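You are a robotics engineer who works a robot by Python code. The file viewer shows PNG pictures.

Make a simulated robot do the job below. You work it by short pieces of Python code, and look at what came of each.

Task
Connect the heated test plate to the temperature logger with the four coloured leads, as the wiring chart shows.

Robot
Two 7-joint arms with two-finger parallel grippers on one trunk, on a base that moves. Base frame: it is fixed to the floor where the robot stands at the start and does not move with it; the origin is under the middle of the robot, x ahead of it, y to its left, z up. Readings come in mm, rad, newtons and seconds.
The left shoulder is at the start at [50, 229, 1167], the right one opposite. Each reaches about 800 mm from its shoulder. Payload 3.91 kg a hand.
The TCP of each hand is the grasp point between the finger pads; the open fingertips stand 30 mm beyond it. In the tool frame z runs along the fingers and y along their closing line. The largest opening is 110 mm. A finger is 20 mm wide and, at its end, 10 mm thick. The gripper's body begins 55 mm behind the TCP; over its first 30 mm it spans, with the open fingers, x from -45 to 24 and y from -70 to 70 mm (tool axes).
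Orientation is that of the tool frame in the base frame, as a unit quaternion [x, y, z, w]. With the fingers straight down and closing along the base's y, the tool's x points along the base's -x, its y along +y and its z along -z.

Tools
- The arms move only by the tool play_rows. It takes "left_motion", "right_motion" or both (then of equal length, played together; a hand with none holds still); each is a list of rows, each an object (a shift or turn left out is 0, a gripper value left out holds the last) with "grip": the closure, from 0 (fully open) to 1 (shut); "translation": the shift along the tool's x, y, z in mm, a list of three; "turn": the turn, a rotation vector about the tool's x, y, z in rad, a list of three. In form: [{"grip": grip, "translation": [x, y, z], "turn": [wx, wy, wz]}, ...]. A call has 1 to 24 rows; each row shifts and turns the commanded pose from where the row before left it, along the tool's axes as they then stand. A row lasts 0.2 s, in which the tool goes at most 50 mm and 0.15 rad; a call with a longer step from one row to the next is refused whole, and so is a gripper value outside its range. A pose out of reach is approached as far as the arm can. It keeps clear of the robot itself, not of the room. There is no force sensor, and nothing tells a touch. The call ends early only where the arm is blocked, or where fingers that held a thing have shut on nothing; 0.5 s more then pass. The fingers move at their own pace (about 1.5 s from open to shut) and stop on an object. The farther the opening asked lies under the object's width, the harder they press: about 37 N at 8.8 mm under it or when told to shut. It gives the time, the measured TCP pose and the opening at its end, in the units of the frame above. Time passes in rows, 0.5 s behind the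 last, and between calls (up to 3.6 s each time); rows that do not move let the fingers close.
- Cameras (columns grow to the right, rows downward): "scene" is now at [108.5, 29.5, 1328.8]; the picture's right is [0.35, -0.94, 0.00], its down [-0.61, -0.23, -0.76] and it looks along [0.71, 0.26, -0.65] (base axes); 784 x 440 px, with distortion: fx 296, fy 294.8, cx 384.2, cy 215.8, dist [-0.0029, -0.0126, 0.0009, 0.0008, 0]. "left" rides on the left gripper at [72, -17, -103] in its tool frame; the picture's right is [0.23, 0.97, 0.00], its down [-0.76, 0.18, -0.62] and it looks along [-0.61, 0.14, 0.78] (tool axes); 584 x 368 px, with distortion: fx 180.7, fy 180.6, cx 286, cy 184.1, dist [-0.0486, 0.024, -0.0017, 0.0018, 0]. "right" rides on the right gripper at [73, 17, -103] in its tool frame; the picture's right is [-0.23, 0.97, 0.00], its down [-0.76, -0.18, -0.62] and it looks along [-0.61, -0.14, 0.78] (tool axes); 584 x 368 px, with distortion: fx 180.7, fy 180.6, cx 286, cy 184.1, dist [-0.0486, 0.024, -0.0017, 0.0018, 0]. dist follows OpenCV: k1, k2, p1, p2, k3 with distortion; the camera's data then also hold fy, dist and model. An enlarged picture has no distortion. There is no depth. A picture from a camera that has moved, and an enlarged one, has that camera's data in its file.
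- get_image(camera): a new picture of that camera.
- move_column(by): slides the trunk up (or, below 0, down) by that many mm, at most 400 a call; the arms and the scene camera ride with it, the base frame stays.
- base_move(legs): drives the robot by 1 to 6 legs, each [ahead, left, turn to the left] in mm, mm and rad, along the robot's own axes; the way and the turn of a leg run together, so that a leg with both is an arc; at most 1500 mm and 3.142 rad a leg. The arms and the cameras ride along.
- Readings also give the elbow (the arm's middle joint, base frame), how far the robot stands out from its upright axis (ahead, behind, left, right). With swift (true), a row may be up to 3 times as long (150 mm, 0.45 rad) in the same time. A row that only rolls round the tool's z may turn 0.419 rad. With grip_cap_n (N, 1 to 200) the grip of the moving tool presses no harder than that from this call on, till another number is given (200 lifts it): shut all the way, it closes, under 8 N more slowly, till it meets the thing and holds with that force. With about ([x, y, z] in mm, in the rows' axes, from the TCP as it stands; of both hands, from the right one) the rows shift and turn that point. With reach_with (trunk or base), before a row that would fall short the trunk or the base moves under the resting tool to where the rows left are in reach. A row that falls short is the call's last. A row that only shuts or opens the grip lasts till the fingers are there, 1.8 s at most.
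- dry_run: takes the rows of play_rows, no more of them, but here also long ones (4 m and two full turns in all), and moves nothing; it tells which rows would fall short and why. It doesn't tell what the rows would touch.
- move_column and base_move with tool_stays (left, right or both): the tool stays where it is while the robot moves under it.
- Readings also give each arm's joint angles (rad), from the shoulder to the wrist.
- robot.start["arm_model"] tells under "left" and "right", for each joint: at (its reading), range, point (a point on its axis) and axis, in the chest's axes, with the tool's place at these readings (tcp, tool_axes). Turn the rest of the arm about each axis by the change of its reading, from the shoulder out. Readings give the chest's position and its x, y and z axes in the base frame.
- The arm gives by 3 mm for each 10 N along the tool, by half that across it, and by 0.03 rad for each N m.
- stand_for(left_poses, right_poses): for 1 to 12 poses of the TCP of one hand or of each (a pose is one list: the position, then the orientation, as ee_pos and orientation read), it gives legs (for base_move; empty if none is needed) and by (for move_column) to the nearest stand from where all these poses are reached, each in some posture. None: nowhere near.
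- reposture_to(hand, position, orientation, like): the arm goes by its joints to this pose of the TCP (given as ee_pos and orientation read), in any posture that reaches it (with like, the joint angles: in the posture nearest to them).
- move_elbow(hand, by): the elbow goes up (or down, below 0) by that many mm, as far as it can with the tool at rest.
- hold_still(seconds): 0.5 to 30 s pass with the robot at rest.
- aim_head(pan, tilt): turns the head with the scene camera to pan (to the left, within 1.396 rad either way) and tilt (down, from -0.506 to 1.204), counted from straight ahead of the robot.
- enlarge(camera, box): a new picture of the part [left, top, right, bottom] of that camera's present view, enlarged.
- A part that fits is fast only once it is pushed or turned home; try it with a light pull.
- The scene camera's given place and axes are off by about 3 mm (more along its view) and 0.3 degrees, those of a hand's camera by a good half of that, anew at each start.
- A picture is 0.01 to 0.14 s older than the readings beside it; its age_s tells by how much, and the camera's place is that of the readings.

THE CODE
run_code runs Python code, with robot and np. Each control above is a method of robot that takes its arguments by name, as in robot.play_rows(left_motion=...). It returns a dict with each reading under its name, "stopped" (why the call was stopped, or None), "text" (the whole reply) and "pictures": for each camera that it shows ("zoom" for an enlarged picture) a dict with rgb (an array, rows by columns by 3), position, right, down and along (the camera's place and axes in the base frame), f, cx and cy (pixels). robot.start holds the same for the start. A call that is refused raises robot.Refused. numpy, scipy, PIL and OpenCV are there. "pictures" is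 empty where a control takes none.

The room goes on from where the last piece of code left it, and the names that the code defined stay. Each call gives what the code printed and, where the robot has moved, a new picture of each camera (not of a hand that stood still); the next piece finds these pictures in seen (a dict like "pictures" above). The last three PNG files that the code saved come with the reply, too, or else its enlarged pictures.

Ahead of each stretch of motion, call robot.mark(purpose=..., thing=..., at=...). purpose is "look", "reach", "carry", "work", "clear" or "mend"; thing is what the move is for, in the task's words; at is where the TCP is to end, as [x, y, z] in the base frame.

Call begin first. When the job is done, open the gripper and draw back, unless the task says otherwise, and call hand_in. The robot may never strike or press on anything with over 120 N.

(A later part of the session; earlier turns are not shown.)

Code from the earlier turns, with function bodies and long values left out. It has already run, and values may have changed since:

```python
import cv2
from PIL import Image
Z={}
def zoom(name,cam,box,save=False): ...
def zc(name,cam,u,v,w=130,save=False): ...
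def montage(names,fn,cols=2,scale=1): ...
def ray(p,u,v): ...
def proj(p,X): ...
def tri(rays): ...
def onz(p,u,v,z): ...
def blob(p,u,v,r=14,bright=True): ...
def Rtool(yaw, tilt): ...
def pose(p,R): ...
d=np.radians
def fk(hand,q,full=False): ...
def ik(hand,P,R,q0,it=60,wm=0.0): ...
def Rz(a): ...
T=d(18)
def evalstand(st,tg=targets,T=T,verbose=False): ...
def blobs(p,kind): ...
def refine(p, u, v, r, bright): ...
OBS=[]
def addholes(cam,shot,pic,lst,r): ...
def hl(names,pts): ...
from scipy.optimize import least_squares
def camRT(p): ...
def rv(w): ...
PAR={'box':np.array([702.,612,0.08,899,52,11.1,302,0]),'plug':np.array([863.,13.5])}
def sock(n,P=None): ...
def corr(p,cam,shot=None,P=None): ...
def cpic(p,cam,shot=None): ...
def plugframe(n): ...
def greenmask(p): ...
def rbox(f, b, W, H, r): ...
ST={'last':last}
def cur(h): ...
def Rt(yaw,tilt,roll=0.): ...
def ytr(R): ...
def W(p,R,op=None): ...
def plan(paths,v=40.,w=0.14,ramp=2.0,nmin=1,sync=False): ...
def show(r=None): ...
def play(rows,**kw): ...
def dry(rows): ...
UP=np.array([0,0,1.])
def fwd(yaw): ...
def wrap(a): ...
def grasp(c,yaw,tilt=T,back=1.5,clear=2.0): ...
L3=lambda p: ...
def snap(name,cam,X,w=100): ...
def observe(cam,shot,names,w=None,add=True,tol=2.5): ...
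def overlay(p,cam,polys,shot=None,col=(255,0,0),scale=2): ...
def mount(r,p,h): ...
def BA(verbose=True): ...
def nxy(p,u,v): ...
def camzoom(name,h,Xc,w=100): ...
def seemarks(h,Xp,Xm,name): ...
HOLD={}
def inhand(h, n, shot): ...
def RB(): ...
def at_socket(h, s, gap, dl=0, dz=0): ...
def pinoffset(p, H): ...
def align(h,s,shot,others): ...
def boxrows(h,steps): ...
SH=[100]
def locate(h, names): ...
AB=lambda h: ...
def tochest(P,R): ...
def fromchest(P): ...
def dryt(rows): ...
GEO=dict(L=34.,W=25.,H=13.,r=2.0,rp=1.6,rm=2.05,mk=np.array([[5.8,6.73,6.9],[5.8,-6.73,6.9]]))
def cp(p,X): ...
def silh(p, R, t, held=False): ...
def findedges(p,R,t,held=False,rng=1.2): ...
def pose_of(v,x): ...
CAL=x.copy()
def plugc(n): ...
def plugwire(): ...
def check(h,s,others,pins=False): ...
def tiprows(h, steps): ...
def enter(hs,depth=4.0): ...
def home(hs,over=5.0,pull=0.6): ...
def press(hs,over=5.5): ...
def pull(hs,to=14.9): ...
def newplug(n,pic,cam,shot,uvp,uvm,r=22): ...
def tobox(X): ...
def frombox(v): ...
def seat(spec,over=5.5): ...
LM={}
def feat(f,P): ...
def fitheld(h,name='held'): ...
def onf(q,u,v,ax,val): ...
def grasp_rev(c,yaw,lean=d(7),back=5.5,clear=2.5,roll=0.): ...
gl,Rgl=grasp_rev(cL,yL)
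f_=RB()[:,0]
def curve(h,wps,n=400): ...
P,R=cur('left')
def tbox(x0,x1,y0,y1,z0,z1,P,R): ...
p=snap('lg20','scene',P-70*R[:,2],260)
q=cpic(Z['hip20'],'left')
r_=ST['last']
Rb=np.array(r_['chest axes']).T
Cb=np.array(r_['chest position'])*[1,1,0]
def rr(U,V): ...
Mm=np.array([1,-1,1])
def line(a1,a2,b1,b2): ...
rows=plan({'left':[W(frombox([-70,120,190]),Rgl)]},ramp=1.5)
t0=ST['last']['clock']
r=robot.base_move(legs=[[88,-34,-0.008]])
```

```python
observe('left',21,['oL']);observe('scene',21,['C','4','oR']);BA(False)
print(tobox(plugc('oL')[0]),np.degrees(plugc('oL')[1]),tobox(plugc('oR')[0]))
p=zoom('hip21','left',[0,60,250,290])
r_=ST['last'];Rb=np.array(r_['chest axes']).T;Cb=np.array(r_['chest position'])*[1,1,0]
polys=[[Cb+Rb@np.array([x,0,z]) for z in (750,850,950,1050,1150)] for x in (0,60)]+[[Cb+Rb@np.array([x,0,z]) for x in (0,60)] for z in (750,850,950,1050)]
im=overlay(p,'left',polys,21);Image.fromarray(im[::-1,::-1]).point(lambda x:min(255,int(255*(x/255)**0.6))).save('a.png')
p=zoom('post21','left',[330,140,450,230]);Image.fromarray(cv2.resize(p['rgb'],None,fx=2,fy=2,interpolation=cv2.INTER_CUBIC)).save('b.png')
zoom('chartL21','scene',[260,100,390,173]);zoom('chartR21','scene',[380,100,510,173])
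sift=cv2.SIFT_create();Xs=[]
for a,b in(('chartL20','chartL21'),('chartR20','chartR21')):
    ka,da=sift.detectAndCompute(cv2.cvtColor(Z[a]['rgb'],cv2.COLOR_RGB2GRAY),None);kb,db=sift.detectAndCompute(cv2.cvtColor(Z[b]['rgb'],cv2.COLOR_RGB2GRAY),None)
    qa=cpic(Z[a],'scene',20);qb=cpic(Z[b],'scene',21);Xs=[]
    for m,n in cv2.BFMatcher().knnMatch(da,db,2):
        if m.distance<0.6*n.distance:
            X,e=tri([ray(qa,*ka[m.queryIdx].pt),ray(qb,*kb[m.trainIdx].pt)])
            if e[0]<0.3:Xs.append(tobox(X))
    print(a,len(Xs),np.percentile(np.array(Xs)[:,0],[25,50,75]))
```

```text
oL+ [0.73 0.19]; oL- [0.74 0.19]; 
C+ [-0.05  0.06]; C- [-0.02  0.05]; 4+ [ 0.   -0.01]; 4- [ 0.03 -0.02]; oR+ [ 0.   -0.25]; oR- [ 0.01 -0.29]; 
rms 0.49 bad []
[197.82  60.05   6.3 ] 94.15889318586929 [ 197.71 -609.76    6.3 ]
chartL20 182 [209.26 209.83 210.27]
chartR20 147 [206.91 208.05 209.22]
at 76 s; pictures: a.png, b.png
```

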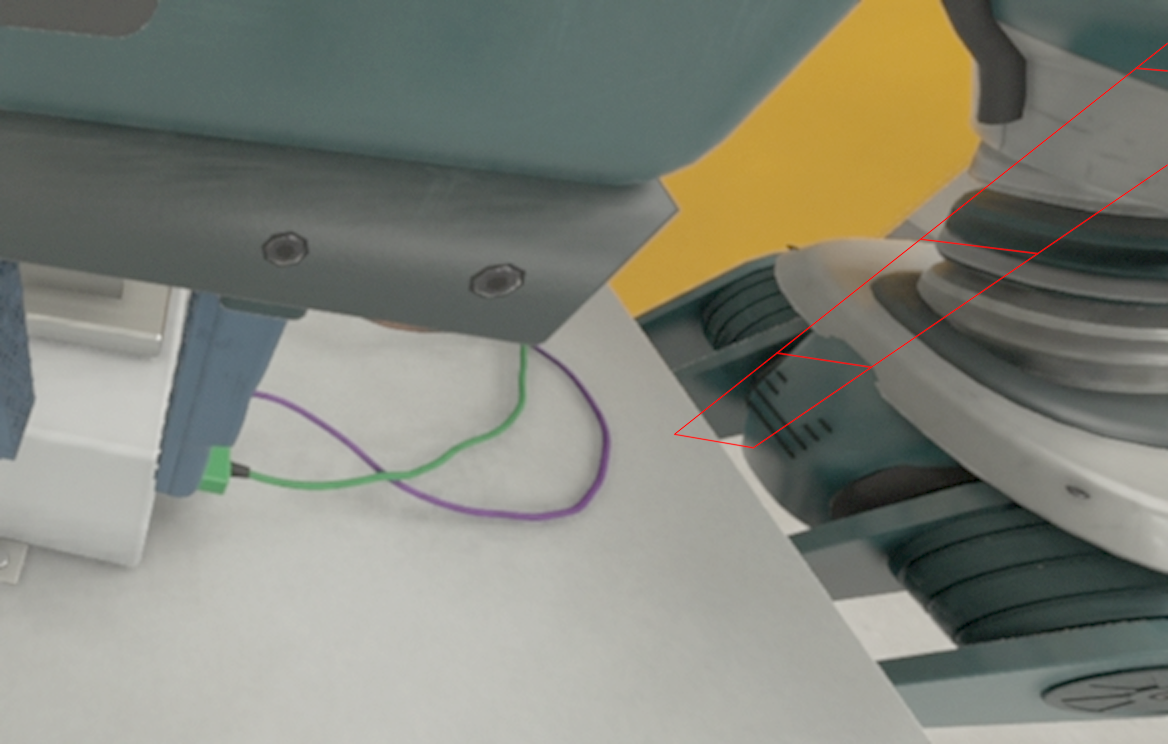

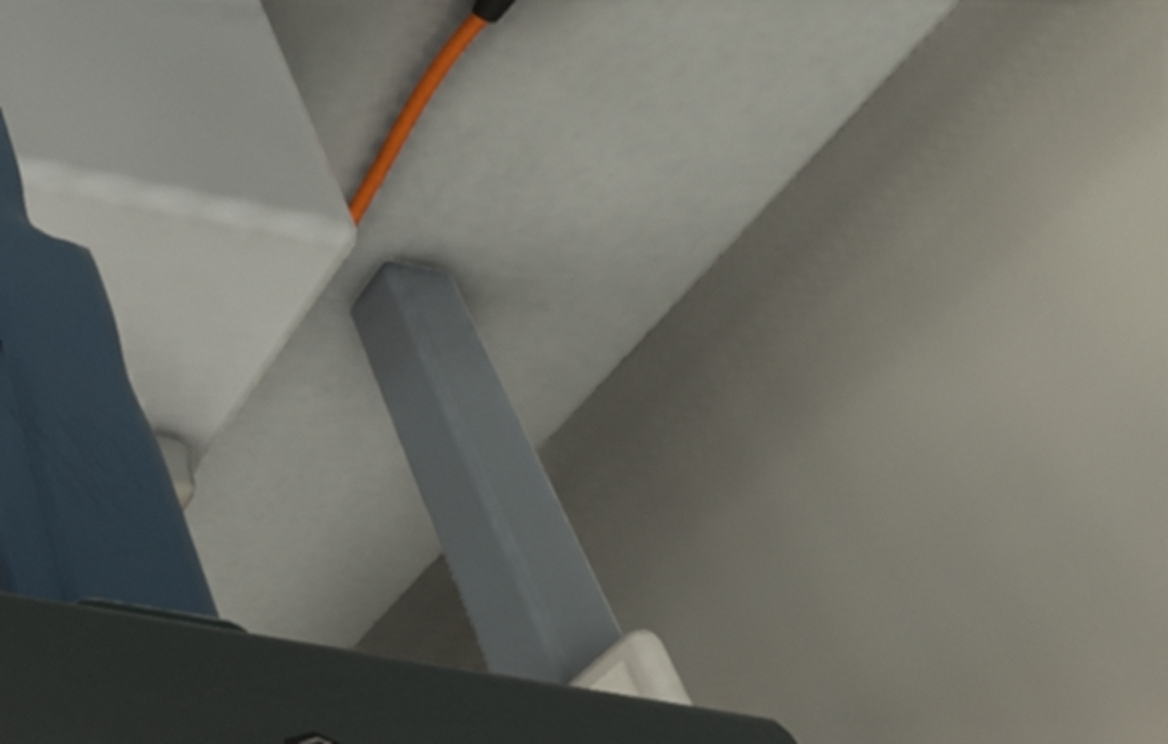

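```python
t0=ST['last']['clock']
r=robot.base_move(legs=[[68,2,0]]);ST['last']=r;show();print(r['clock']-t0,r['robot x, y, heading'],tobox(r['chest position']))
print([l for l in r['text'].split('\n') if l.split(':')[0] not in r])
observe('left',22,['oL']);observe('scene',22,['C','4','oR']);BA(False)
gl,Rgl=grasp_rev(*plugc('oL'),lean=d(6),back=5.5);gr,Rgr=grasp(*plugc('oR'),clear=2.5)
print(tobox(cur('left')[0]),tobox(cur('right')[0]),tobox(gl),tobox(gr))
l_=RB()[:,1]
dryt(plan({'left':[W(gl+UP*100+12*l_,Rgl),W(gl+UP*40,Rgl),W(gl,Rgl)],'right':[W(gr+UP*100-8*l_,Rgr),W(gr+UP*40,Rgr),W(gr,Rgr)]},v=25))
for h,g_,R_ in(('left',gl,Rgl),('right',gr,Rgr)):
    q_,err,mg,el=ik(h,*tochest(g_,R_),ST['last'][h+'_joint angles']);print(h,q_,err,tobox(fromchest(el)),tobox(fromchest(fk(h,q_,True)[2][5])))
Image.fromarray(Z['oL_left_22']['rgb']).save('a.png')
```

```text
t 78.9 stopped: stopped in leg 1: the robot was blocked (the scanner: something stands in the base's way); the commanded pose is now the measured one chest [261.1, 347.8, 1166.9]
  left [755.6, 700.9, 1040.9] [-86.42   7.06   0.02] open 34.8 q [1.984, 0.89, -2.0, 1.436, -1.192, 1.452, 2.03] elbow [470.6, 825.0, 1243.8]
  right [834.3, -32.8, 1033.9] [-86.13  18.09   0.04] open 34.8 q [1.88, 0.867, -1.925, 1.276, -1.639, 1.637, -1.197] elbow [553.0, -82.3, 1225.0]
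3.1000000000000085 [260.2, 344.9, 0.074] [-460.02 -230.51  317.25]
[]
oL+ [-0.99 -0.47]; oL- [-1.   -0.48]; 
C+ [-0.17  0.01]; C- [-0.14  0.01]; 4+ [-0.11 -0.06]; 4- [-0.09 -0.07]; oR+ [-0.07 -0.2 ]; oR- [-0.06 -0.22]; 
rms 0.48 bad []
[ 59.4   84.89 191.28] [  83.37 -652.63  184.28] [197.48  57.75  33.18] [ 197.72 -598.98   33.92]
12 left hand would fall short: row 9, 11 (row 9: the arm is stretched; short by 12.0 mm and 0.0 rad; the last pose is in reach with the trunk moved by -100.0 mm; with reach_with the robot looks for a place from which the rows are in reach)
right hand would fall short: row 8, 10 (row 8: the arm is stretched; short by 8.0 mm and 0.0 rad; no clear posture reaches the last pose from here; it does with the base 100.0 mm ahead and 0.0 to the left; it does with the tool turned by [0.035, -0.489, 0.157] rad about the base axes; with reach_with the robot looks for a place from which the rows are in reach) ['left hand would fall short', 'right hand would fall short']
left [ 1.47  0.28 -1.96  0.33 -1.08  1.35  1.57] 17.31113652900327 [-109.5    66.87  280.74] [185.21  76.5  221.99]
right [ 1.41  0.17 -1.91  0.08 -1.53  1.37 -1.6 ] 12.951620172075458 [-105.75 -492.2   262.04] [ 187.33 -539.28  214.34]
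at 79 s; pictures: scene, right, left, a.png
```

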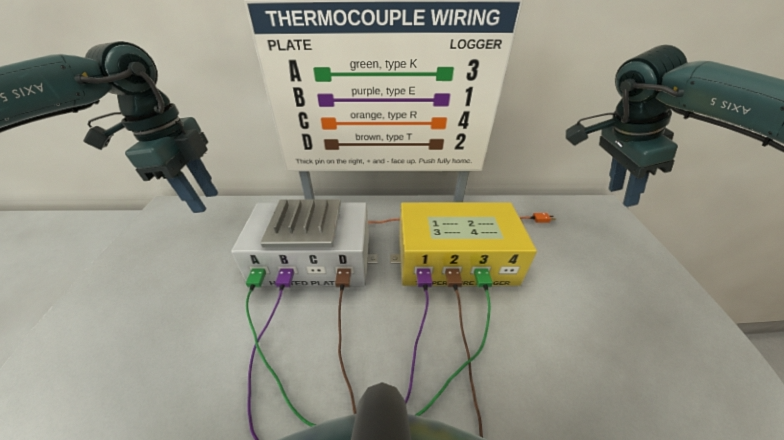

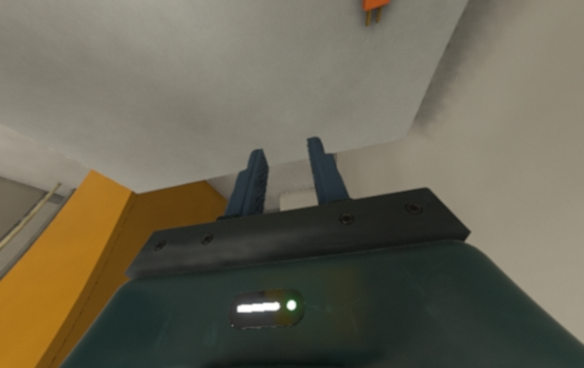

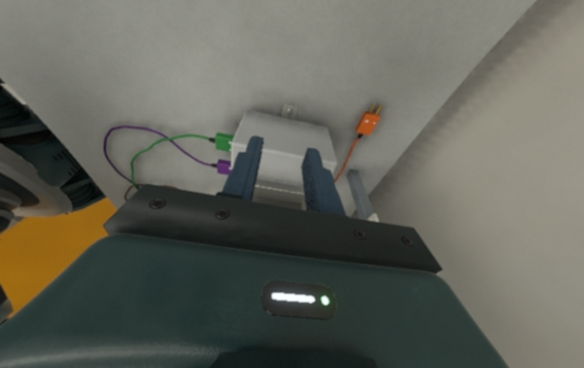

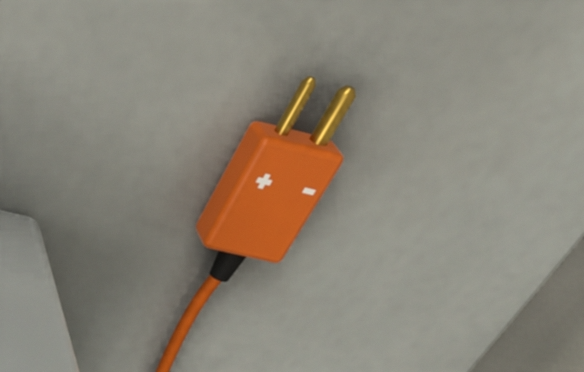

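```python
r=robot.move_column(by=-65);ST['last']=r;show();print(tobox(r['chest position']))
def orange_grasps(roll=d(3.5)):
    out=[]
    for n,rev,tilt,back in(('oL',1,d(7),5.5),('oR',0,T,1.5)):
        c,yaw=plugc(n);R=Rt(yaw+np.pi*rev,tilt,roll)
        tip=c-back*fwd(yaw)+UP*(-6.5+1.6+10*np.sin(tilt)+24*np.sin(roll));out+=[tip-30*R[:,2],R]
    return out
observe('left',23,['oL']);observe('right',23,['oR']);BA(False)
gl,Rgl,gr,Rgr=orange_grasps()
for h,g_,R_ in(('left',gl,Rgl),('right',gr,Rgr)):
    q_,err,mg,el=ik(h,*tochest(g_,R_),ST['last'][h+'_joint angles']);print(h,q_,err,tobox(fromchest(el)),tobox(fromchest(fk(h,q_,True)[2][5])))
dryt(plan({'left':[W(gl+UP*85+12*l_-10*f_,Rgl),W(gl+UP*35,Rgl),W(gl,Rgl)],'right':[W(gr+UP*85-10*l_-10*f_,Rgr),W(gr+UP*35,Rgr),W(gr,Rgr)]},v=25))
```

```text
t 80.3 stopped: None chest [260.8, 348.9, 1101.3]
  left [755.1, 700.1, 977.0] [-86.42   7.06   0.02] open 34.8 q [1.981, 0.892, -1.993, 1.435, -1.196, 1.457, 2.032] elbow [470.7, 824.5, 1176.6]
  right [834.2, -32.4, 969.8] [-86.13  18.09   0.04] open 34.8 q [1.876, 0.869, -1.915, 1.276, -1.644, 1.642, -1.197] elbow [551.9, -84.7, 1159.4]
[-460.18 -229.38  251.68]
oL+ [-0.52 -0.1 ]; oL- [-0.51 -0.11]; 
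oR+ [0.95 0.65]; oR- [0.9  0.65]; 
rms 0.47 bad []
left [ 1.61  0.37 -1.94  0.5  -1.12  1.36  1.65] 4.207026318494306e-05 [-114.53   93.83  256.26] [183.92  81.42 222.04]
right [ 1.58  0.37 -1.89  0.49 -1.61  1.42 -1.41] 5.183869121127019e-06 [-113.54 -551.35  249.28] [ 184.91 -540.22  214.77]
11 every row is in reach ['every row is in reach']
at 80 s; pictures: scene, right, left, 525_zoom.png, 527_zoom.png
```

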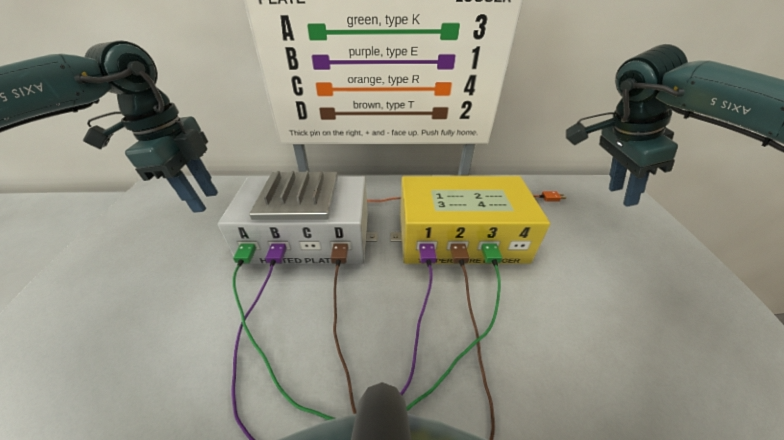

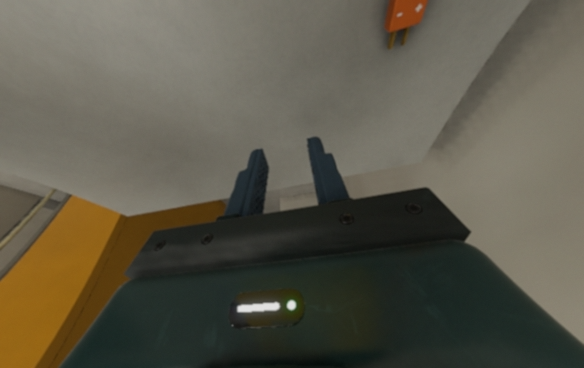

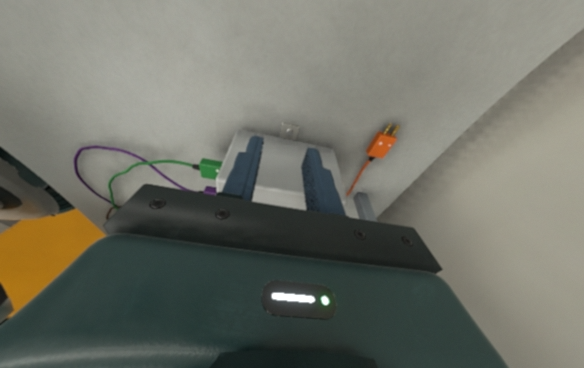

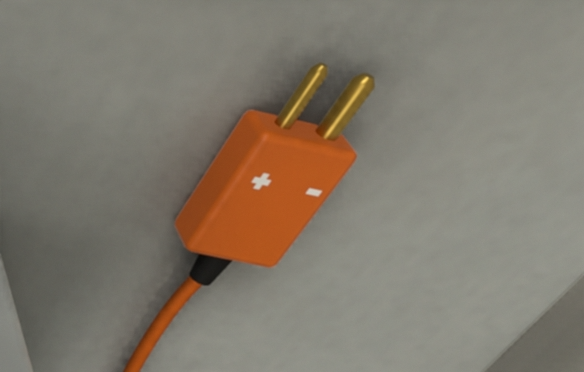

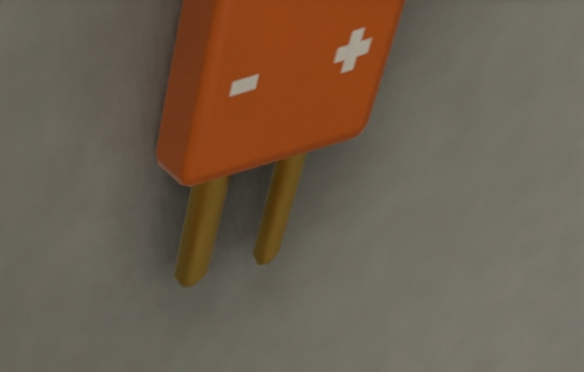

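```python
rows=plan({'left':[W(gl+UP*85+16*l_-12*f_,Rgl),W(gl+UP*35+7*l_,Rgl,33)],'right':[W(gr+UP*85-16*l_-12*f_,Rgr),W(gr+UP*35-7*l_,Rgr,33)]},v=22)
robot.mark(purpose="reach",thing="orange lead's two plugs",at=L3(gl))
play(rows);print(gl+UP*35+7*l_,gr+UP*35-7*l_)
ims=observe('left',24,['oL'])+observe('right',24,['oR']);observe('scene',24,['C','4']);BA(False);montage(ims,'m.png')
for h in('left','right'):
    P,R=cur(h);p=snap('t','scene',P-80*R[:,2],260);Image.fromarray(cv2.resize(p['rgb'],None,fx=1.5,fy=1.5)).save(h+'.png')
```

```text
t 82.9 stopped: None chest [260.9, 348.9, 1101.3]
  left [893.1, 691.1, 916.1] [-85.98   6.93   3.33] open 31.7 q [1.655, 0.372, -1.911, 0.48, -1.14, 1.435, 1.634] elbow [583.4, 695.4, 1120.0]
  right [941.7, 21.1, 918.4] [-85.9   17.7    3.14] open 34.8 q [1.634, 0.377, -1.862, 0.48, -1.62, 1.478, -1.447] elbow [630.8, 51.2, 1114.3]
[892.81 691.46 918.43] [943.16  22.01 919.06]
oL+ [-0.25 -0.15]; oL- [-0.24 -0.1 ]; 
oR+ [0.85 0.69]; oR- [0.87 0.69]; 
C+ [ 0.02 -0.03]; C- [ 0.02 -0.03]; 4+ [ 0.01 -0.05]; 4- [ 0.03 -0.05]; 
rms 0.47 bad []
at 83 s; pictures: scene, right, left, m.png, left.png, right.png
```

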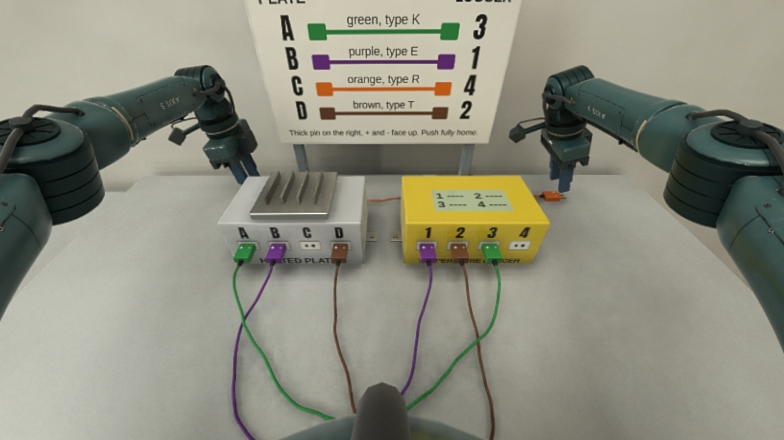

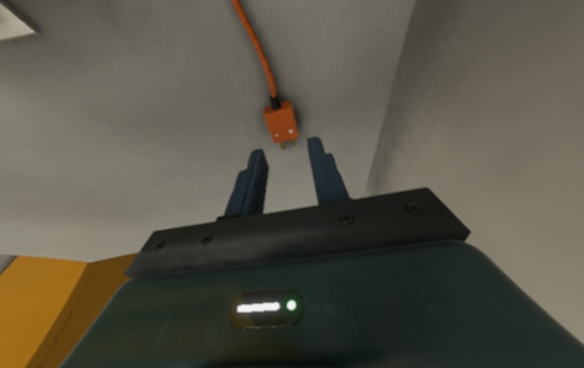

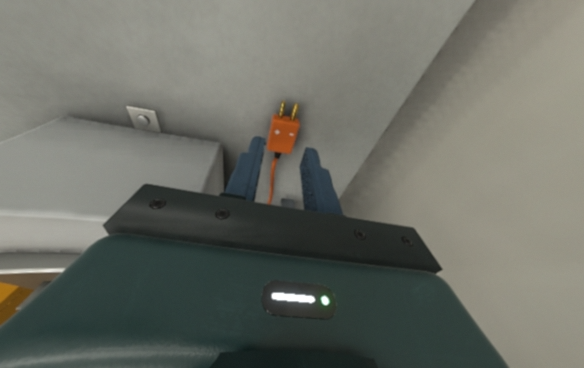

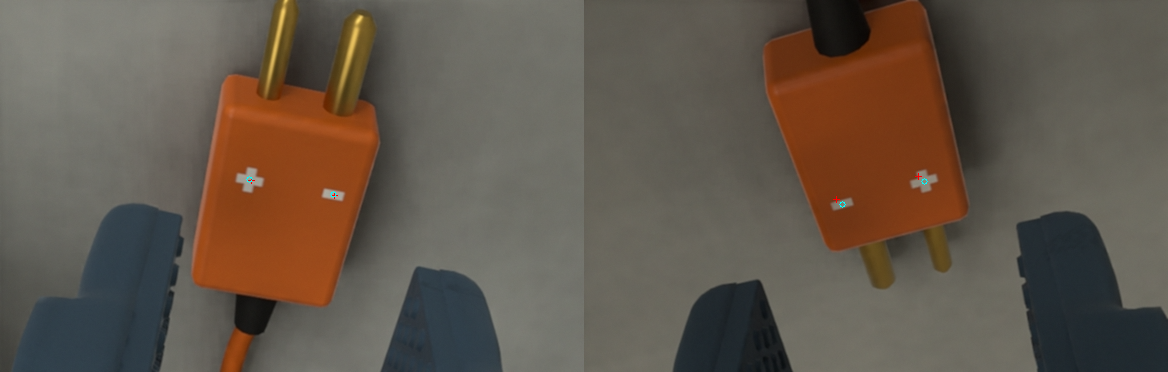

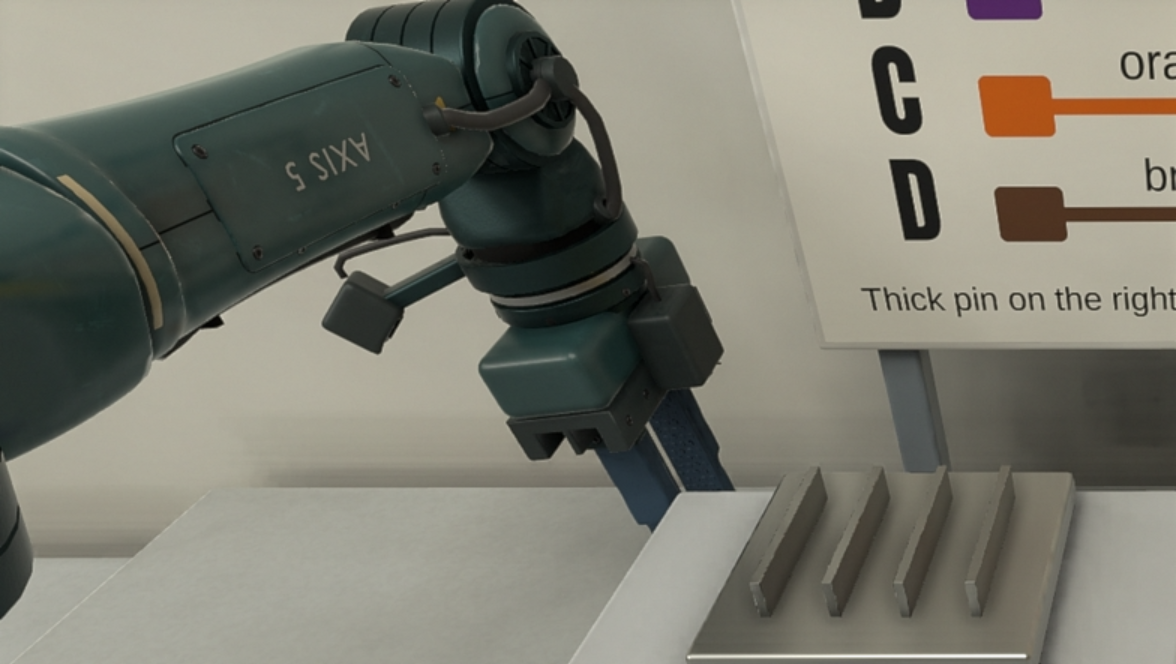

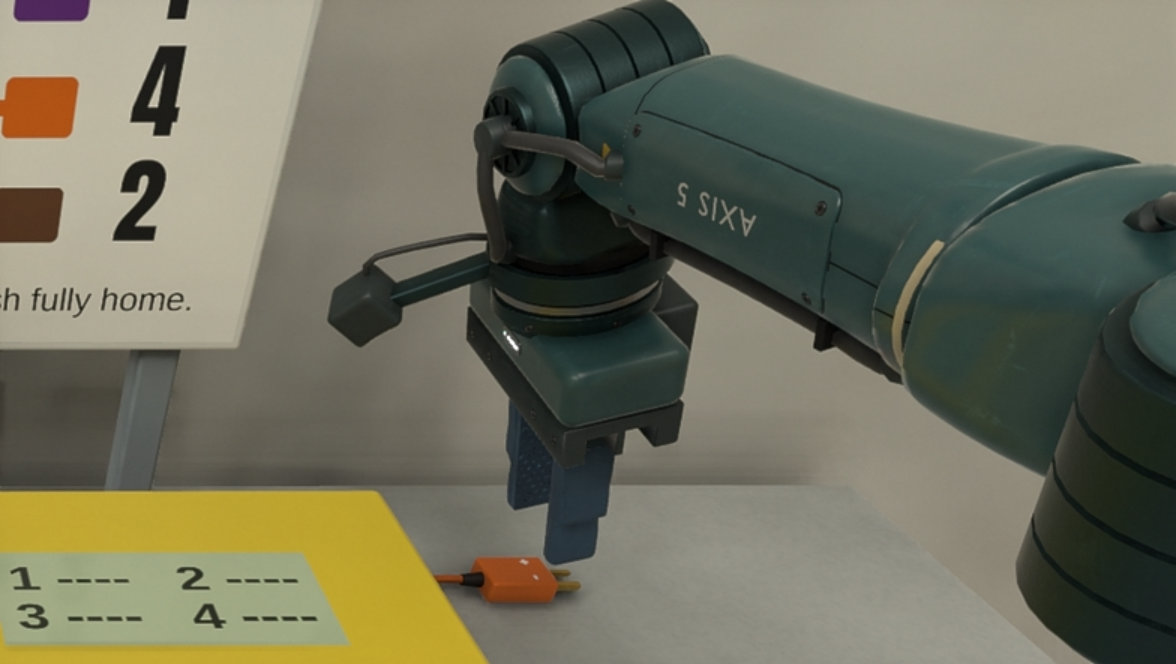

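```python
def vis_tcp(h,pic,shot):
    R0,t0=camRT(Z[pic]);P,R=cur(h);return t0+R0@PAR[f's_{h}_{shot}'][:3]-R@np.array([72.5,-17 if h=='left' else 17,-103])
gl,Rgl,gr,Rgr=orange_grasps()
dl=0.7*(cur('left')[0]-vis_tcp('left','oL_left_24',24));dr=0.7*(cur('right')[0]-vis_tcp('right','oR_right_24',24));print(dl,dr)
play(plan({'left':[W(gl+dl+UP*16+1.5*l_,Rgl),W(gl+dl,Rgl)],'right':[W(gr+dr+UP*16,Rgr),W(gr+dr,Rgr)]},v=10));print(gl,gr)
ims=observe('left',25,['oL'])+observe('right',25,['oR']);BA(False);montage(ims,'m.png')
print(vis_tcp('left','oL_left_25',25),vis_tcp('right','oR_right_25',25))
P,R=cur('left');p=snap('t','scene',P-55*R[:,2],110);Image.fromarray(p['rgb']).save('left.png')
```

```text
[-0.23 -0.5   0.09] [-0.81  0.01 -0.12]
t 84.5 stopped: None chest [260.8, 348.9, 1101.3]
  left [892.6, 683.6, 884.7] [-85.73   6.95   3.48] open 31.7 q [1.609, 0.38, -1.913, 0.529, -1.15, 1.363, 1.667] elbow [582.9, 699.5, 1106.7]
  right [941.7, 30.4, 884.7] [-86.03  18.29   3.71] open 34.8 q [1.58, 0.374, -1.869, 0.504, -1.634, 1.421, -1.396] elbow [628.9, 49.7, 1100.9]
[893.22 684.49 883.45] [942.65  28.86 884.08]
oL+ [-0.49 -0.32]; oL- [-0.52 -0.33]; 
oR+ [-0.93 -0.7 ]; oR- [-0.96 -0.69]; 
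rms 0.46 bad []
[892.51 683.28 884.15] [942.13  29.32 884.71]
at 84 s; pictures: scene, right, left, m.png, left.png
```

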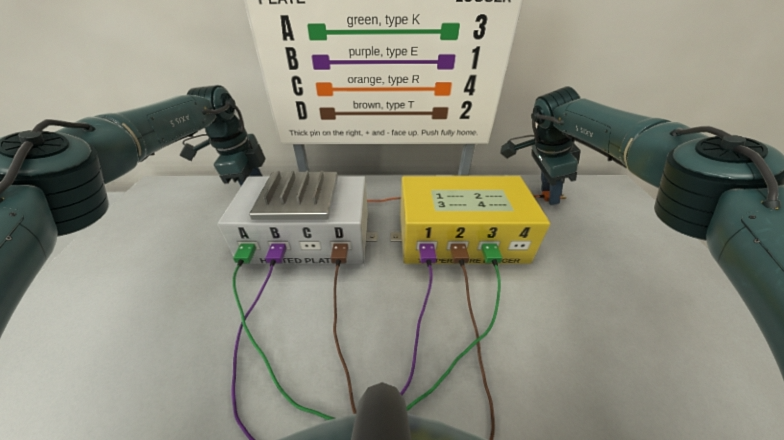

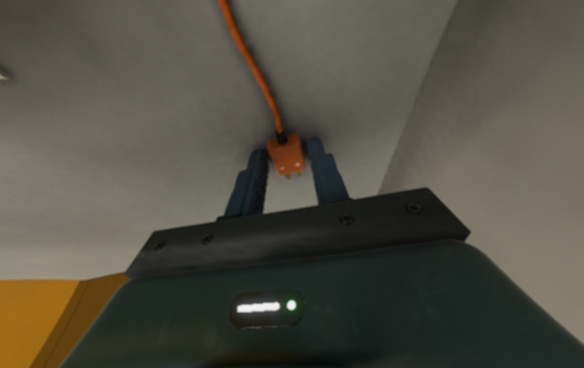

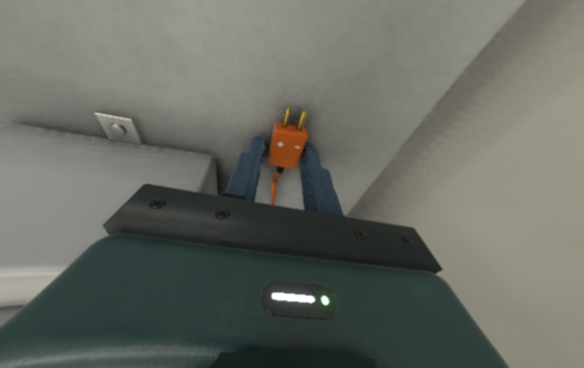

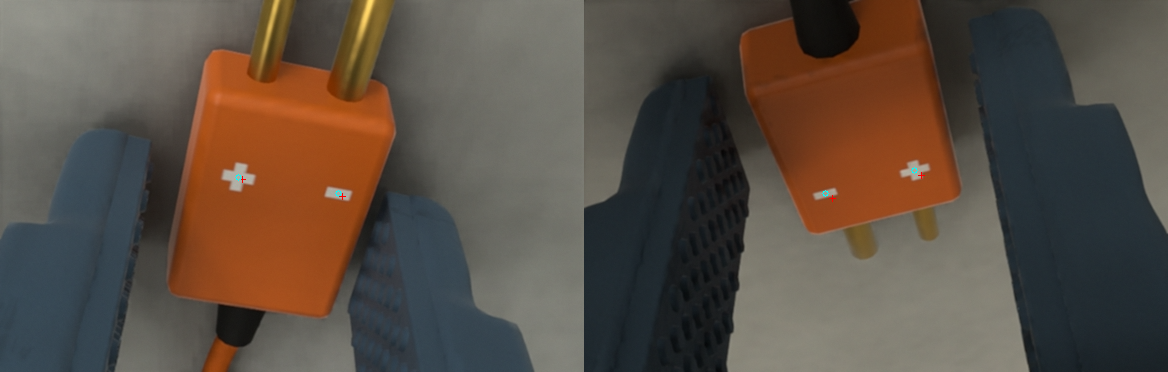

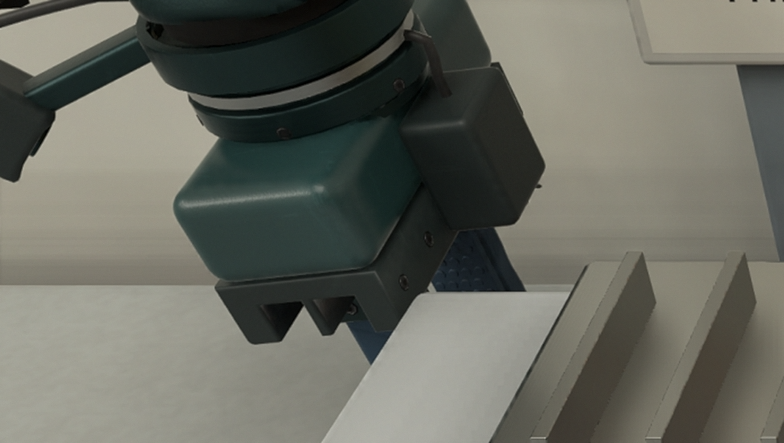

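```python
play({'left_motion':[{'grip':1.0}],'right_motion':[{'grip':1.0}]})
def fit6(h,R0,t0,sig_t,sig_r,name,zoff=0.,w=104):
    p=camzoom(name,h,t0+R0@np.array([5 if h=='left' else 0,0,2.]),w)
    uv=cp(p,GEO['mk']@R0.T+t0);muv=[]
    for u,v in uv:
        o=refine(p,u,v,30,True);o=refine(p,o[0],o[1],22,True);muv.append(o[:2])
    muv=np.array(muv);ps=lambda x:(R0@rv(x[3:]/57.3),t0+R0@x[:3]);x=np.zeros(6);X=np.zeros((0,3));N=U=np.zeros((0,2))
    for it in range(4):
        if it:
            X,N,K,U=findedges(p,*ps(x),held=True,rng=1.0 if it==1 else 0.6);X=np.where(K[:,None]==0,X*(1+CAL[1:4]/[34,25,13]),X)
        def rs(x):
            R,t=ps(x)
            return np.r_[((cp(p,X@R.T+t)-U)*N).sum(1)/1.2,(cp(p,GEO['mk']@R.T+t)-muv).ravel()/0.3,(x[:3]-[0,0,zoff])/sig_t,x[3:]/np.array(sig_r)]
        s=least_squares(rs,x,loss='soft_l1');x=s.x
    sd=np.sqrt(np.diag(np.linalg.inv(s.jac.T@s.jac)));print(h,'fit',x,'sd',sd,'n',len(X))
    R,t=ps(x);im=cv2.resize(p['rgb'],None,fx=1.5,fy=1.5,interpolation=cv2.INTER_CUBIC)
    for u,v in (cp(p,silh(p,R,t,True)[0]@R.T+t)+0.5)*1.5-0.5: cv2.circle(im,(int(round(u)),int(round(v))),1,(0,255,255),-1)
    Image.fromarray(im).save(h+'.png');return R,t
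for h,n in(('left','oL'),('right','oR')):
    Rc,tc=corr(Z[f'{n}_{h}_25'],h,25);c,yaw=plugc(n)
    R,t=fit6(h,Rc.T@Rz(yaw),Rc.T@(c-tc),np.array([0.5,3,0.4]),[3,0.5,2],n+'_held',0.3)
    P,Rh=cur(h);P=vis_tcp(h,f'{n}_{h}_25',25)
    HOLD[h]=dict(n=n,R=R,t=t,marks=list(GEO['mk']@R.T+t),Rt=Rh.T@Rc@R,tt=Rh.T@(tc+Rc@t-P),Rtc=Rh.T@Rc,ttc=Rh.T@(tc-P))
    print(HOLD[h]['tt'],HOLD[h]['Rt'][:,1]*57.3)
```

```text
t 85.0 stopped: None chest [260.9, 348.9, 1101.3]
  left [892.7, 683.7, 884.7] [-85.73   6.95   3.48] open 24.2 q [1.609, 0.38, -1.913, 0.529, -1.152, 1.363, 1.669] elbow [582.9, 699.5, 1106.7]
  right [941.7, 30.7, 884.6] [-85.46  18.24   3.71] open 23.9 q [1.581, 0.379, -1.869, 0.515, -1.635, 1.417, -1.398] elbow [628.4, 49.5, 1096.9]
left fit [-0.15  1.11 -0.   -0.08  0.07  0.11] sd [0.12 0.06 0.18 0.32 0.21 0.12] n 117
[ 6.27 -0.26 27.8 ] [ -0.36 -57.2   -3.38]
right fit [-0.42 -0.24  0.81  0.28  0.45 -0.56] sd [0.21 0.03 0.2  0.24 0.31 0.1 ] n 97
[-1.35 -0.92 29.91] [ 0.24 57.19  3.53]
at 85 s; pictures: scene, right, left, left.png, right.png
```

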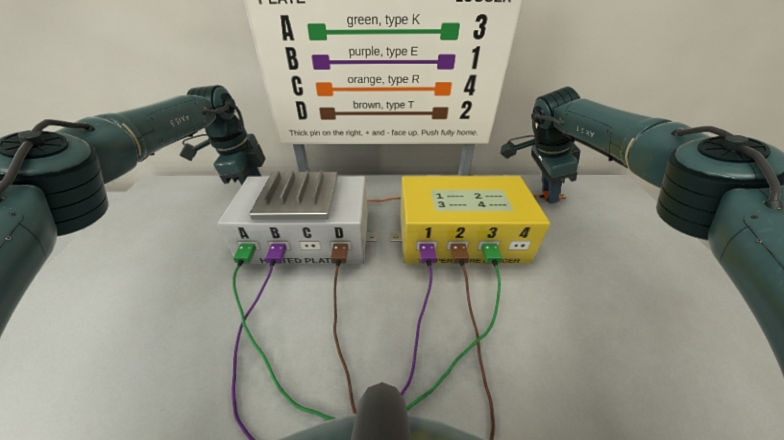

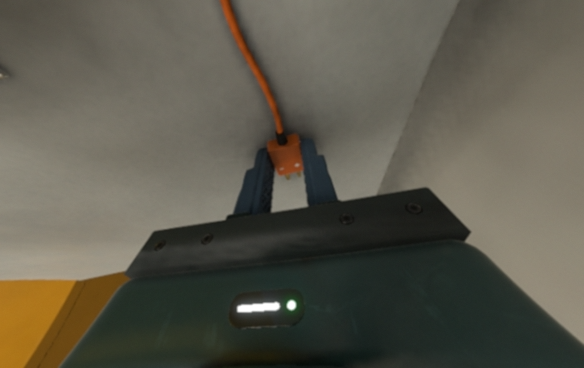

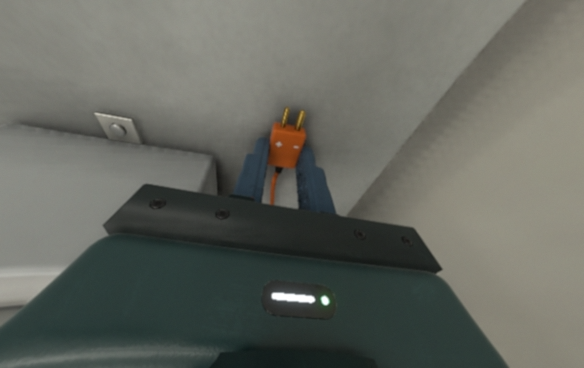

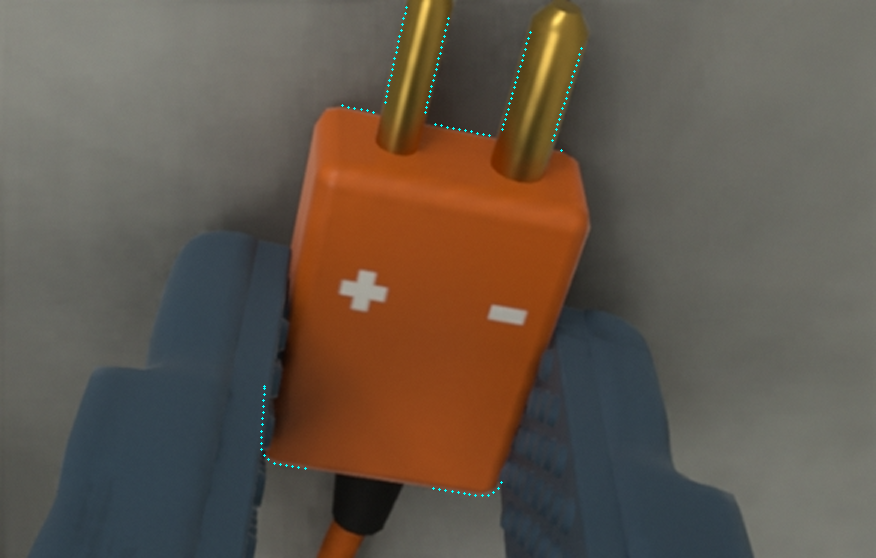

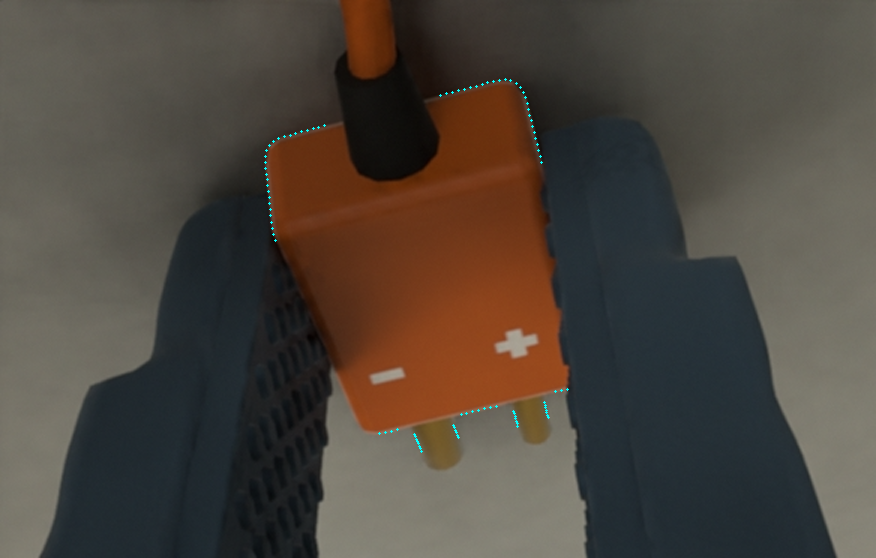

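```python
Pl,Rl=cur('left');Pr,Rr=cur('right')
rows=plan({'left':[W(Pl+UP*45+1*l_,Rl),W(Pl+UP*110-28*f_,Rl),W(Pl+UP*205-45*f_,Rl)],
'right':[W(Pr+UP*45+2*l_,Rr),W(Pr+UP*110-28*f_+4*l_,Rr),W(Pr+UP*205-45*f_+5*l_,Rr)]},v=24,sync=True)
dryt(rows);assert 'every row is in reach' in robot.dry_run(**rows)
robot.mark(purpose="carry",thing="orange lead over the boxes to plate socket C and logger socket 4",at=L3(at_socket('left','C',26)[0]))
play(rows)
zoom('tmp','scene',[170,40,600,280],True);
```

```text
11 every row is in reach ['every row is in reach']
t 87.7 stopped: None chest [260.9, 348.9, 1101.3]
  left [848.5, 680.4, 1090.6] [-85.73   6.95   3.48] open 24.2 q [2.007, 0.49, -1.918, 0.752, -1.108, 1.674, 1.808] elbow [542.5, 730.9, 1215.2]
  right [898.3, 31.1, 1086.4] [-85.53  18.15   3.8 ] open 23.9 q [1.958, 0.503, -1.826, 0.78, -1.618, 1.778, -1.368] elbow [600.1, 10.1, 1205.1]
at 88 s; pictures: scene, right, left, tmp.png
```

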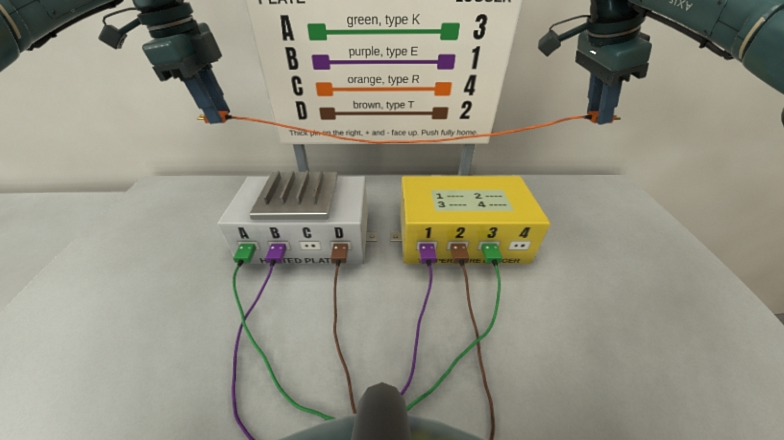

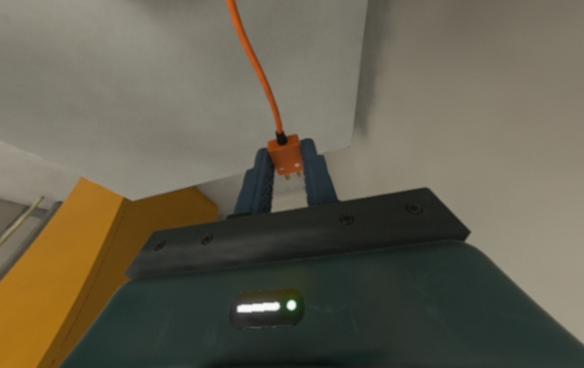

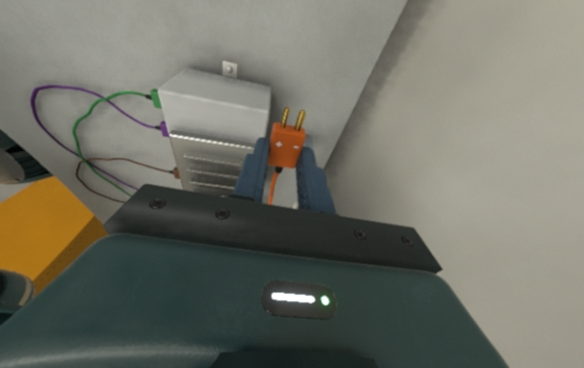

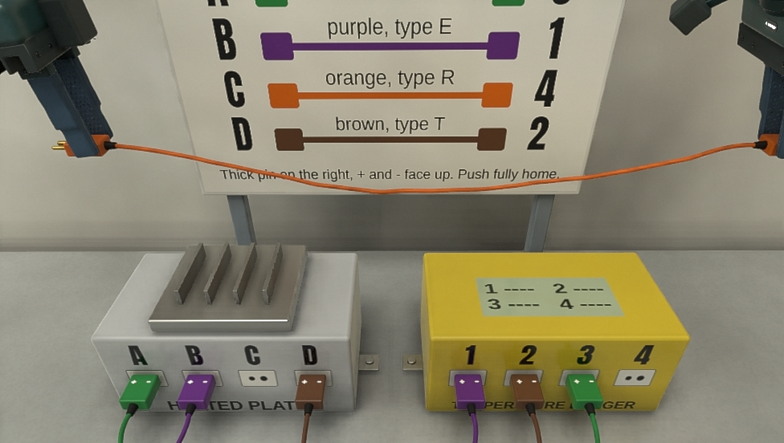

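```python
def refit(h,sig_t=(0.3,1,0.3),sig_r=(2,0.6,1.5)):
    H=HOLD[h];R,t=fit6(h,H['R'],H['t'],np.array(sig_t),sig_r,'held_'+h)
    H.update(R=R,t=t,marks=list(GEO['mk']@R.T+t),Rt=H['Rtc']@R,tt=H['ttc']+H['Rtc']@t)
HSAVE={h:dict(v) for h,v in HOLD.items()}
refit('left');refit('right')
def plug_at(h,v,yawrel):
    H=HOLD[h];R=RB()@Rz(d(yawrel))@H['Rt'].T;return W(frombox(v)-R@H['tt'],R)
rows=plan({'left':[plug_at('left',[0,56,212],78),plug_at('left',[-115,20,195],42),plug_at('left',[-125,-104,70],0),W(*at_socket('left','C',27))],
'right':[plug_at('right',[0,-595,212],-78),plug_at('right',[-105,-550,195],-42),plug_at('right',[-90,-458,62],0),W(*at_socket('right','4',9))]},v=34,sync=True)
dryt(rows)
X=ST['poses']
for h in X:
    q_=np.array(ST['last'][h+'_joint angles'])
    for x in X[h][::2]:
        R=Rt(*x[3:6]);q_,err,mg,el=ik(h,*tochest(x[:3],R),q_);print(h,tobox(x[:3]+R@HOLD[h]['tt']).round(),q_,round(err,1))
```

```text
left fit [-0.09 -0.02 -0.07 -0.14  0.11  0.01] sd [0.11 0.06 0.16 0.33 0.22 0.13] n 117
right fit [ 0.16 -0.06 -0.14 -0.14 -0.13 -0.  ] sd [0.16 0.03 0.15 0.23 0.27 0.08] n 97
18 every row is in reach ['every row is in reach']
left [152.  60. 213.] [ 2.01  0.48 -1.92  0.74 -1.11  1.68  1.81] 0.0
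left [121.  59. 212.] [ 2.06  0.61 -1.92  1.   -1.11  1.65  1.88] 0.0
left [ 58.  56. 211.] [ 2.15  0.8  -1.91  1.37 -1.11  1.64  1.95] 0.0
left [ -6.  49. 208.] [ 2.22  0.95 -1.89  1.66 -1.1   1.66  1.94] 0.0
left [-64.  36. 202.] [ 2.25  1.06 -1.86  1.89 -1.06  1.68  1.85] 0.0
left [-99.  12. 184.] [ 2.23  1.08 -1.84  2.04 -1.04  1.65  1.71] 0.0
left [-117.  -23.  151.] [ 2.16  1.02 -1.83  2.15 -1.07  1.56  1.57] 0.0
left [-118.  -67.  106.] [ 2.05  0.88 -1.85  2.17 -1.15  1.44  1.44] 0.0
left [ -88. -100.   63.] [ 1.92  0.71 -1.88  2.04 -1.24  1.37  1.26] 0.0
left [ -59. -104.   50.] [ 1.88  0.66 -1.89  1.92 -1.25  1.36  1.17] 0.0
right [ 153. -604.  209.] [ 1.96  0.51 -1.83  0.79 -1.62  1.78 -1.37] 0.0
right [ 121. -602.  209.] [ 2.01  0.65 -1.82  1.06 -1.61  1.8  -1.28] 0.0
right [  59. -596.  210.] [ 2.08  0.86 -1.8   1.47 -1.59  1.83 -1.2 ] 0.0
right [  -3. -587.  208.] [ 2.14  1.03 -1.77  1.8  -1.55  1.86 -1.2 ] 0.0
right [ -58. -570.  202.] [ 2.19  1.17 -1.73  2.07 -1.5   1.86 -1.3 ] 0.0
right [ -88. -547.  183.] [ 2.19  1.26 -1.71  2.25 -1.48  1.79 -1.45] 0.0
right [ -98. -518.  148.] [ 2.12  1.29 -1.73  2.37 -1.52  1.65 -1.61] 0.0
right [ -91. -486.  101.] [ 2.01  1.26 -1.8   2.42 -1.64  1.47 -1.77] 0.0
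right [ -63. -460.   60.] [ 1.89  1.17 -1.86  2.34 -1.76  1.31 -1.93] 0.0
right [ -41. -456.   50.] [ 1.86  1.12 -1.87  2.26 -1.77  1.27 -1.97] 0.0
at 88 s; pictures: scene, left.png, right.png
```

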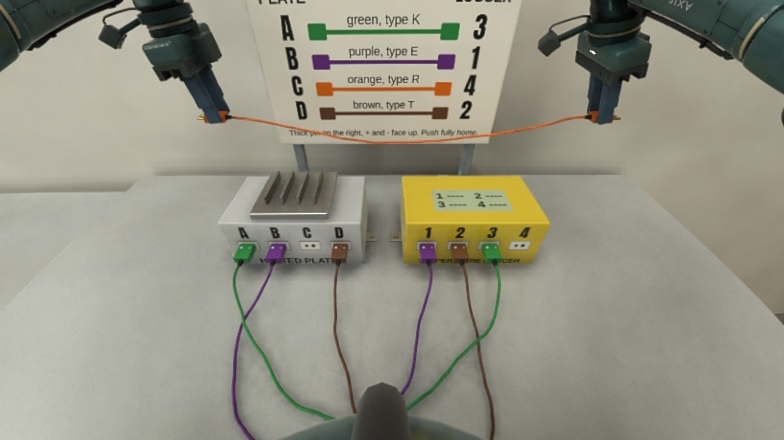

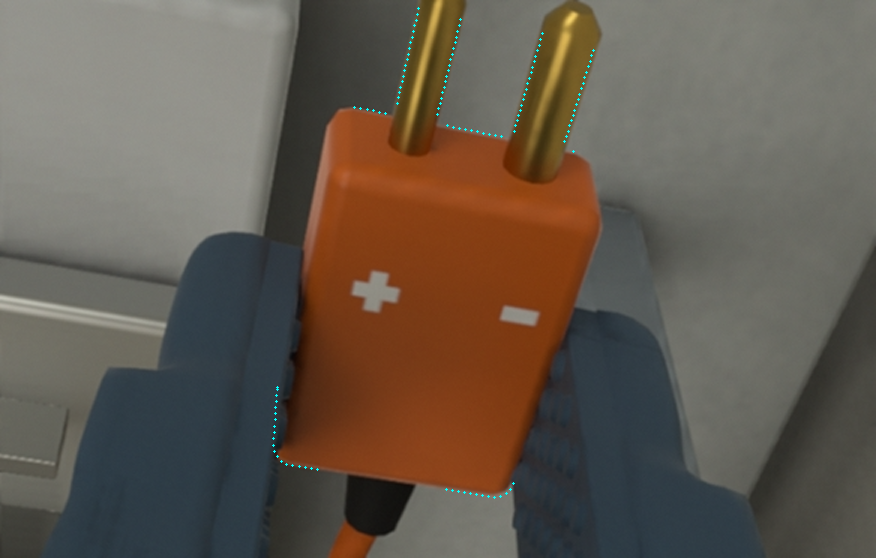

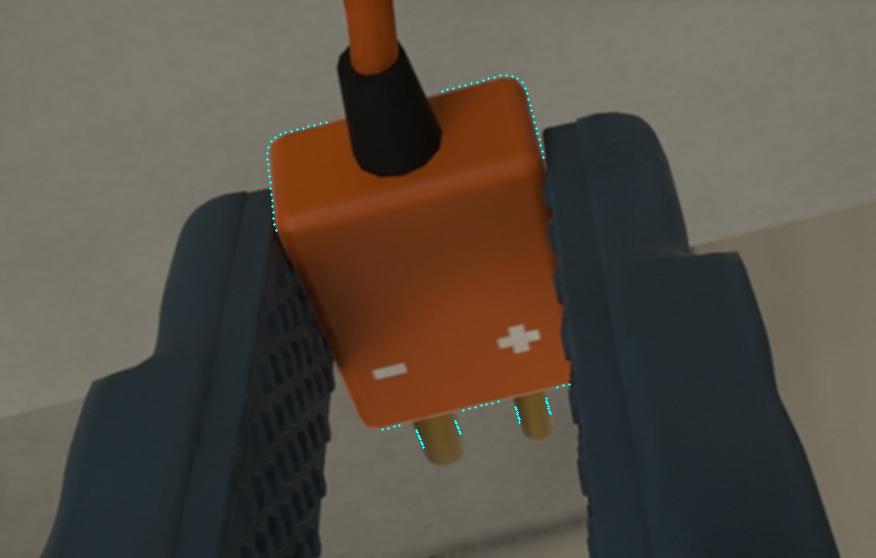

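```python
import io,contextlib
def seated(names,ref,update=False):
    Rc,tc=locate('scene',ref);n0=len(OBS);SH[0]+=1
    with contextlib.redirect_stdout(io.StringIO()): observe('scene',SH[0],['x'+s for s in names],tol=5)
    ob=OBS[n0:];del OBS[n0:];out={}
    for o in ob:
        dd=Rc@nxy(Z[o[2]],o[4],o[5]);X=tc+dd*(sock('A')[2]+6.82-tc[2])/dd[2]
        out[o[3]]=(RB().T@(X-sock(o[3][1]))-GEO['mk']['+-'.index(o[3][2])]+[32,0,0])[:2]
        if update: LM[o[3]]=X
    print(out)
seated('ABD123','C4',True)
play(rows)
refit('left');refit('right')
```

```text
scene holes ['C+', 'C-', '4+', '4-'] max res 0.1 shot [-0.01  0.01 -0.04 -0.03 -0.    0.01]
{'xA+': array([15.45, -0.05]), 'xA-': array([15.44, -0.05]), 'xB+': array([15.4 ,  0.18]), 'xB-': array([15.4 ,  0.17]), 'xD+': array([15.4, -0. ]), 'xD-': array([15.32, -0.01]), 'x1+': array([15.39,  0.26]), 'x1-': array([15.37,  0.25]), 'x2+': array([15.34,  0.  ]), 'x2-': array([15.27, -0.01]), 'x3+': array([15.55, -0.14]), 'x3-': array([15.45, -0.14])}
t 91.8 stopped: None chest [260.8, 348.9, 1100.8]
  left [647.7, 504.9, 926.7] [-175.57    6.55    3.19] open 24.2 q [1.868, 0.67, -1.883, 1.929, -1.265, 1.365, 1.178] elbow [526.8, 776.0, 1167.9]
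  right [685.2, 152.3, 929.3] [ 4.76 18.69  3.52] open 23.9 q [1.892, 1.107, -1.902, 2.257, -1.766, 1.26, -1.955] elbow [499.1, -132.6, 1142.9]
left fit [-0.13  0.13 -0.13  0.55  0.27  0.02] sd [0.12 0.07 0.17 0.35 0.21 0.15] n 104
right fit [-0.05  0.06  0.03  0.71 -0.14 -0.32] sd [0.15 0.03 0.14 0.22 0.27 0.08] n 98
at 92 s; pictures: scene, right, left, left.png, right.png
```

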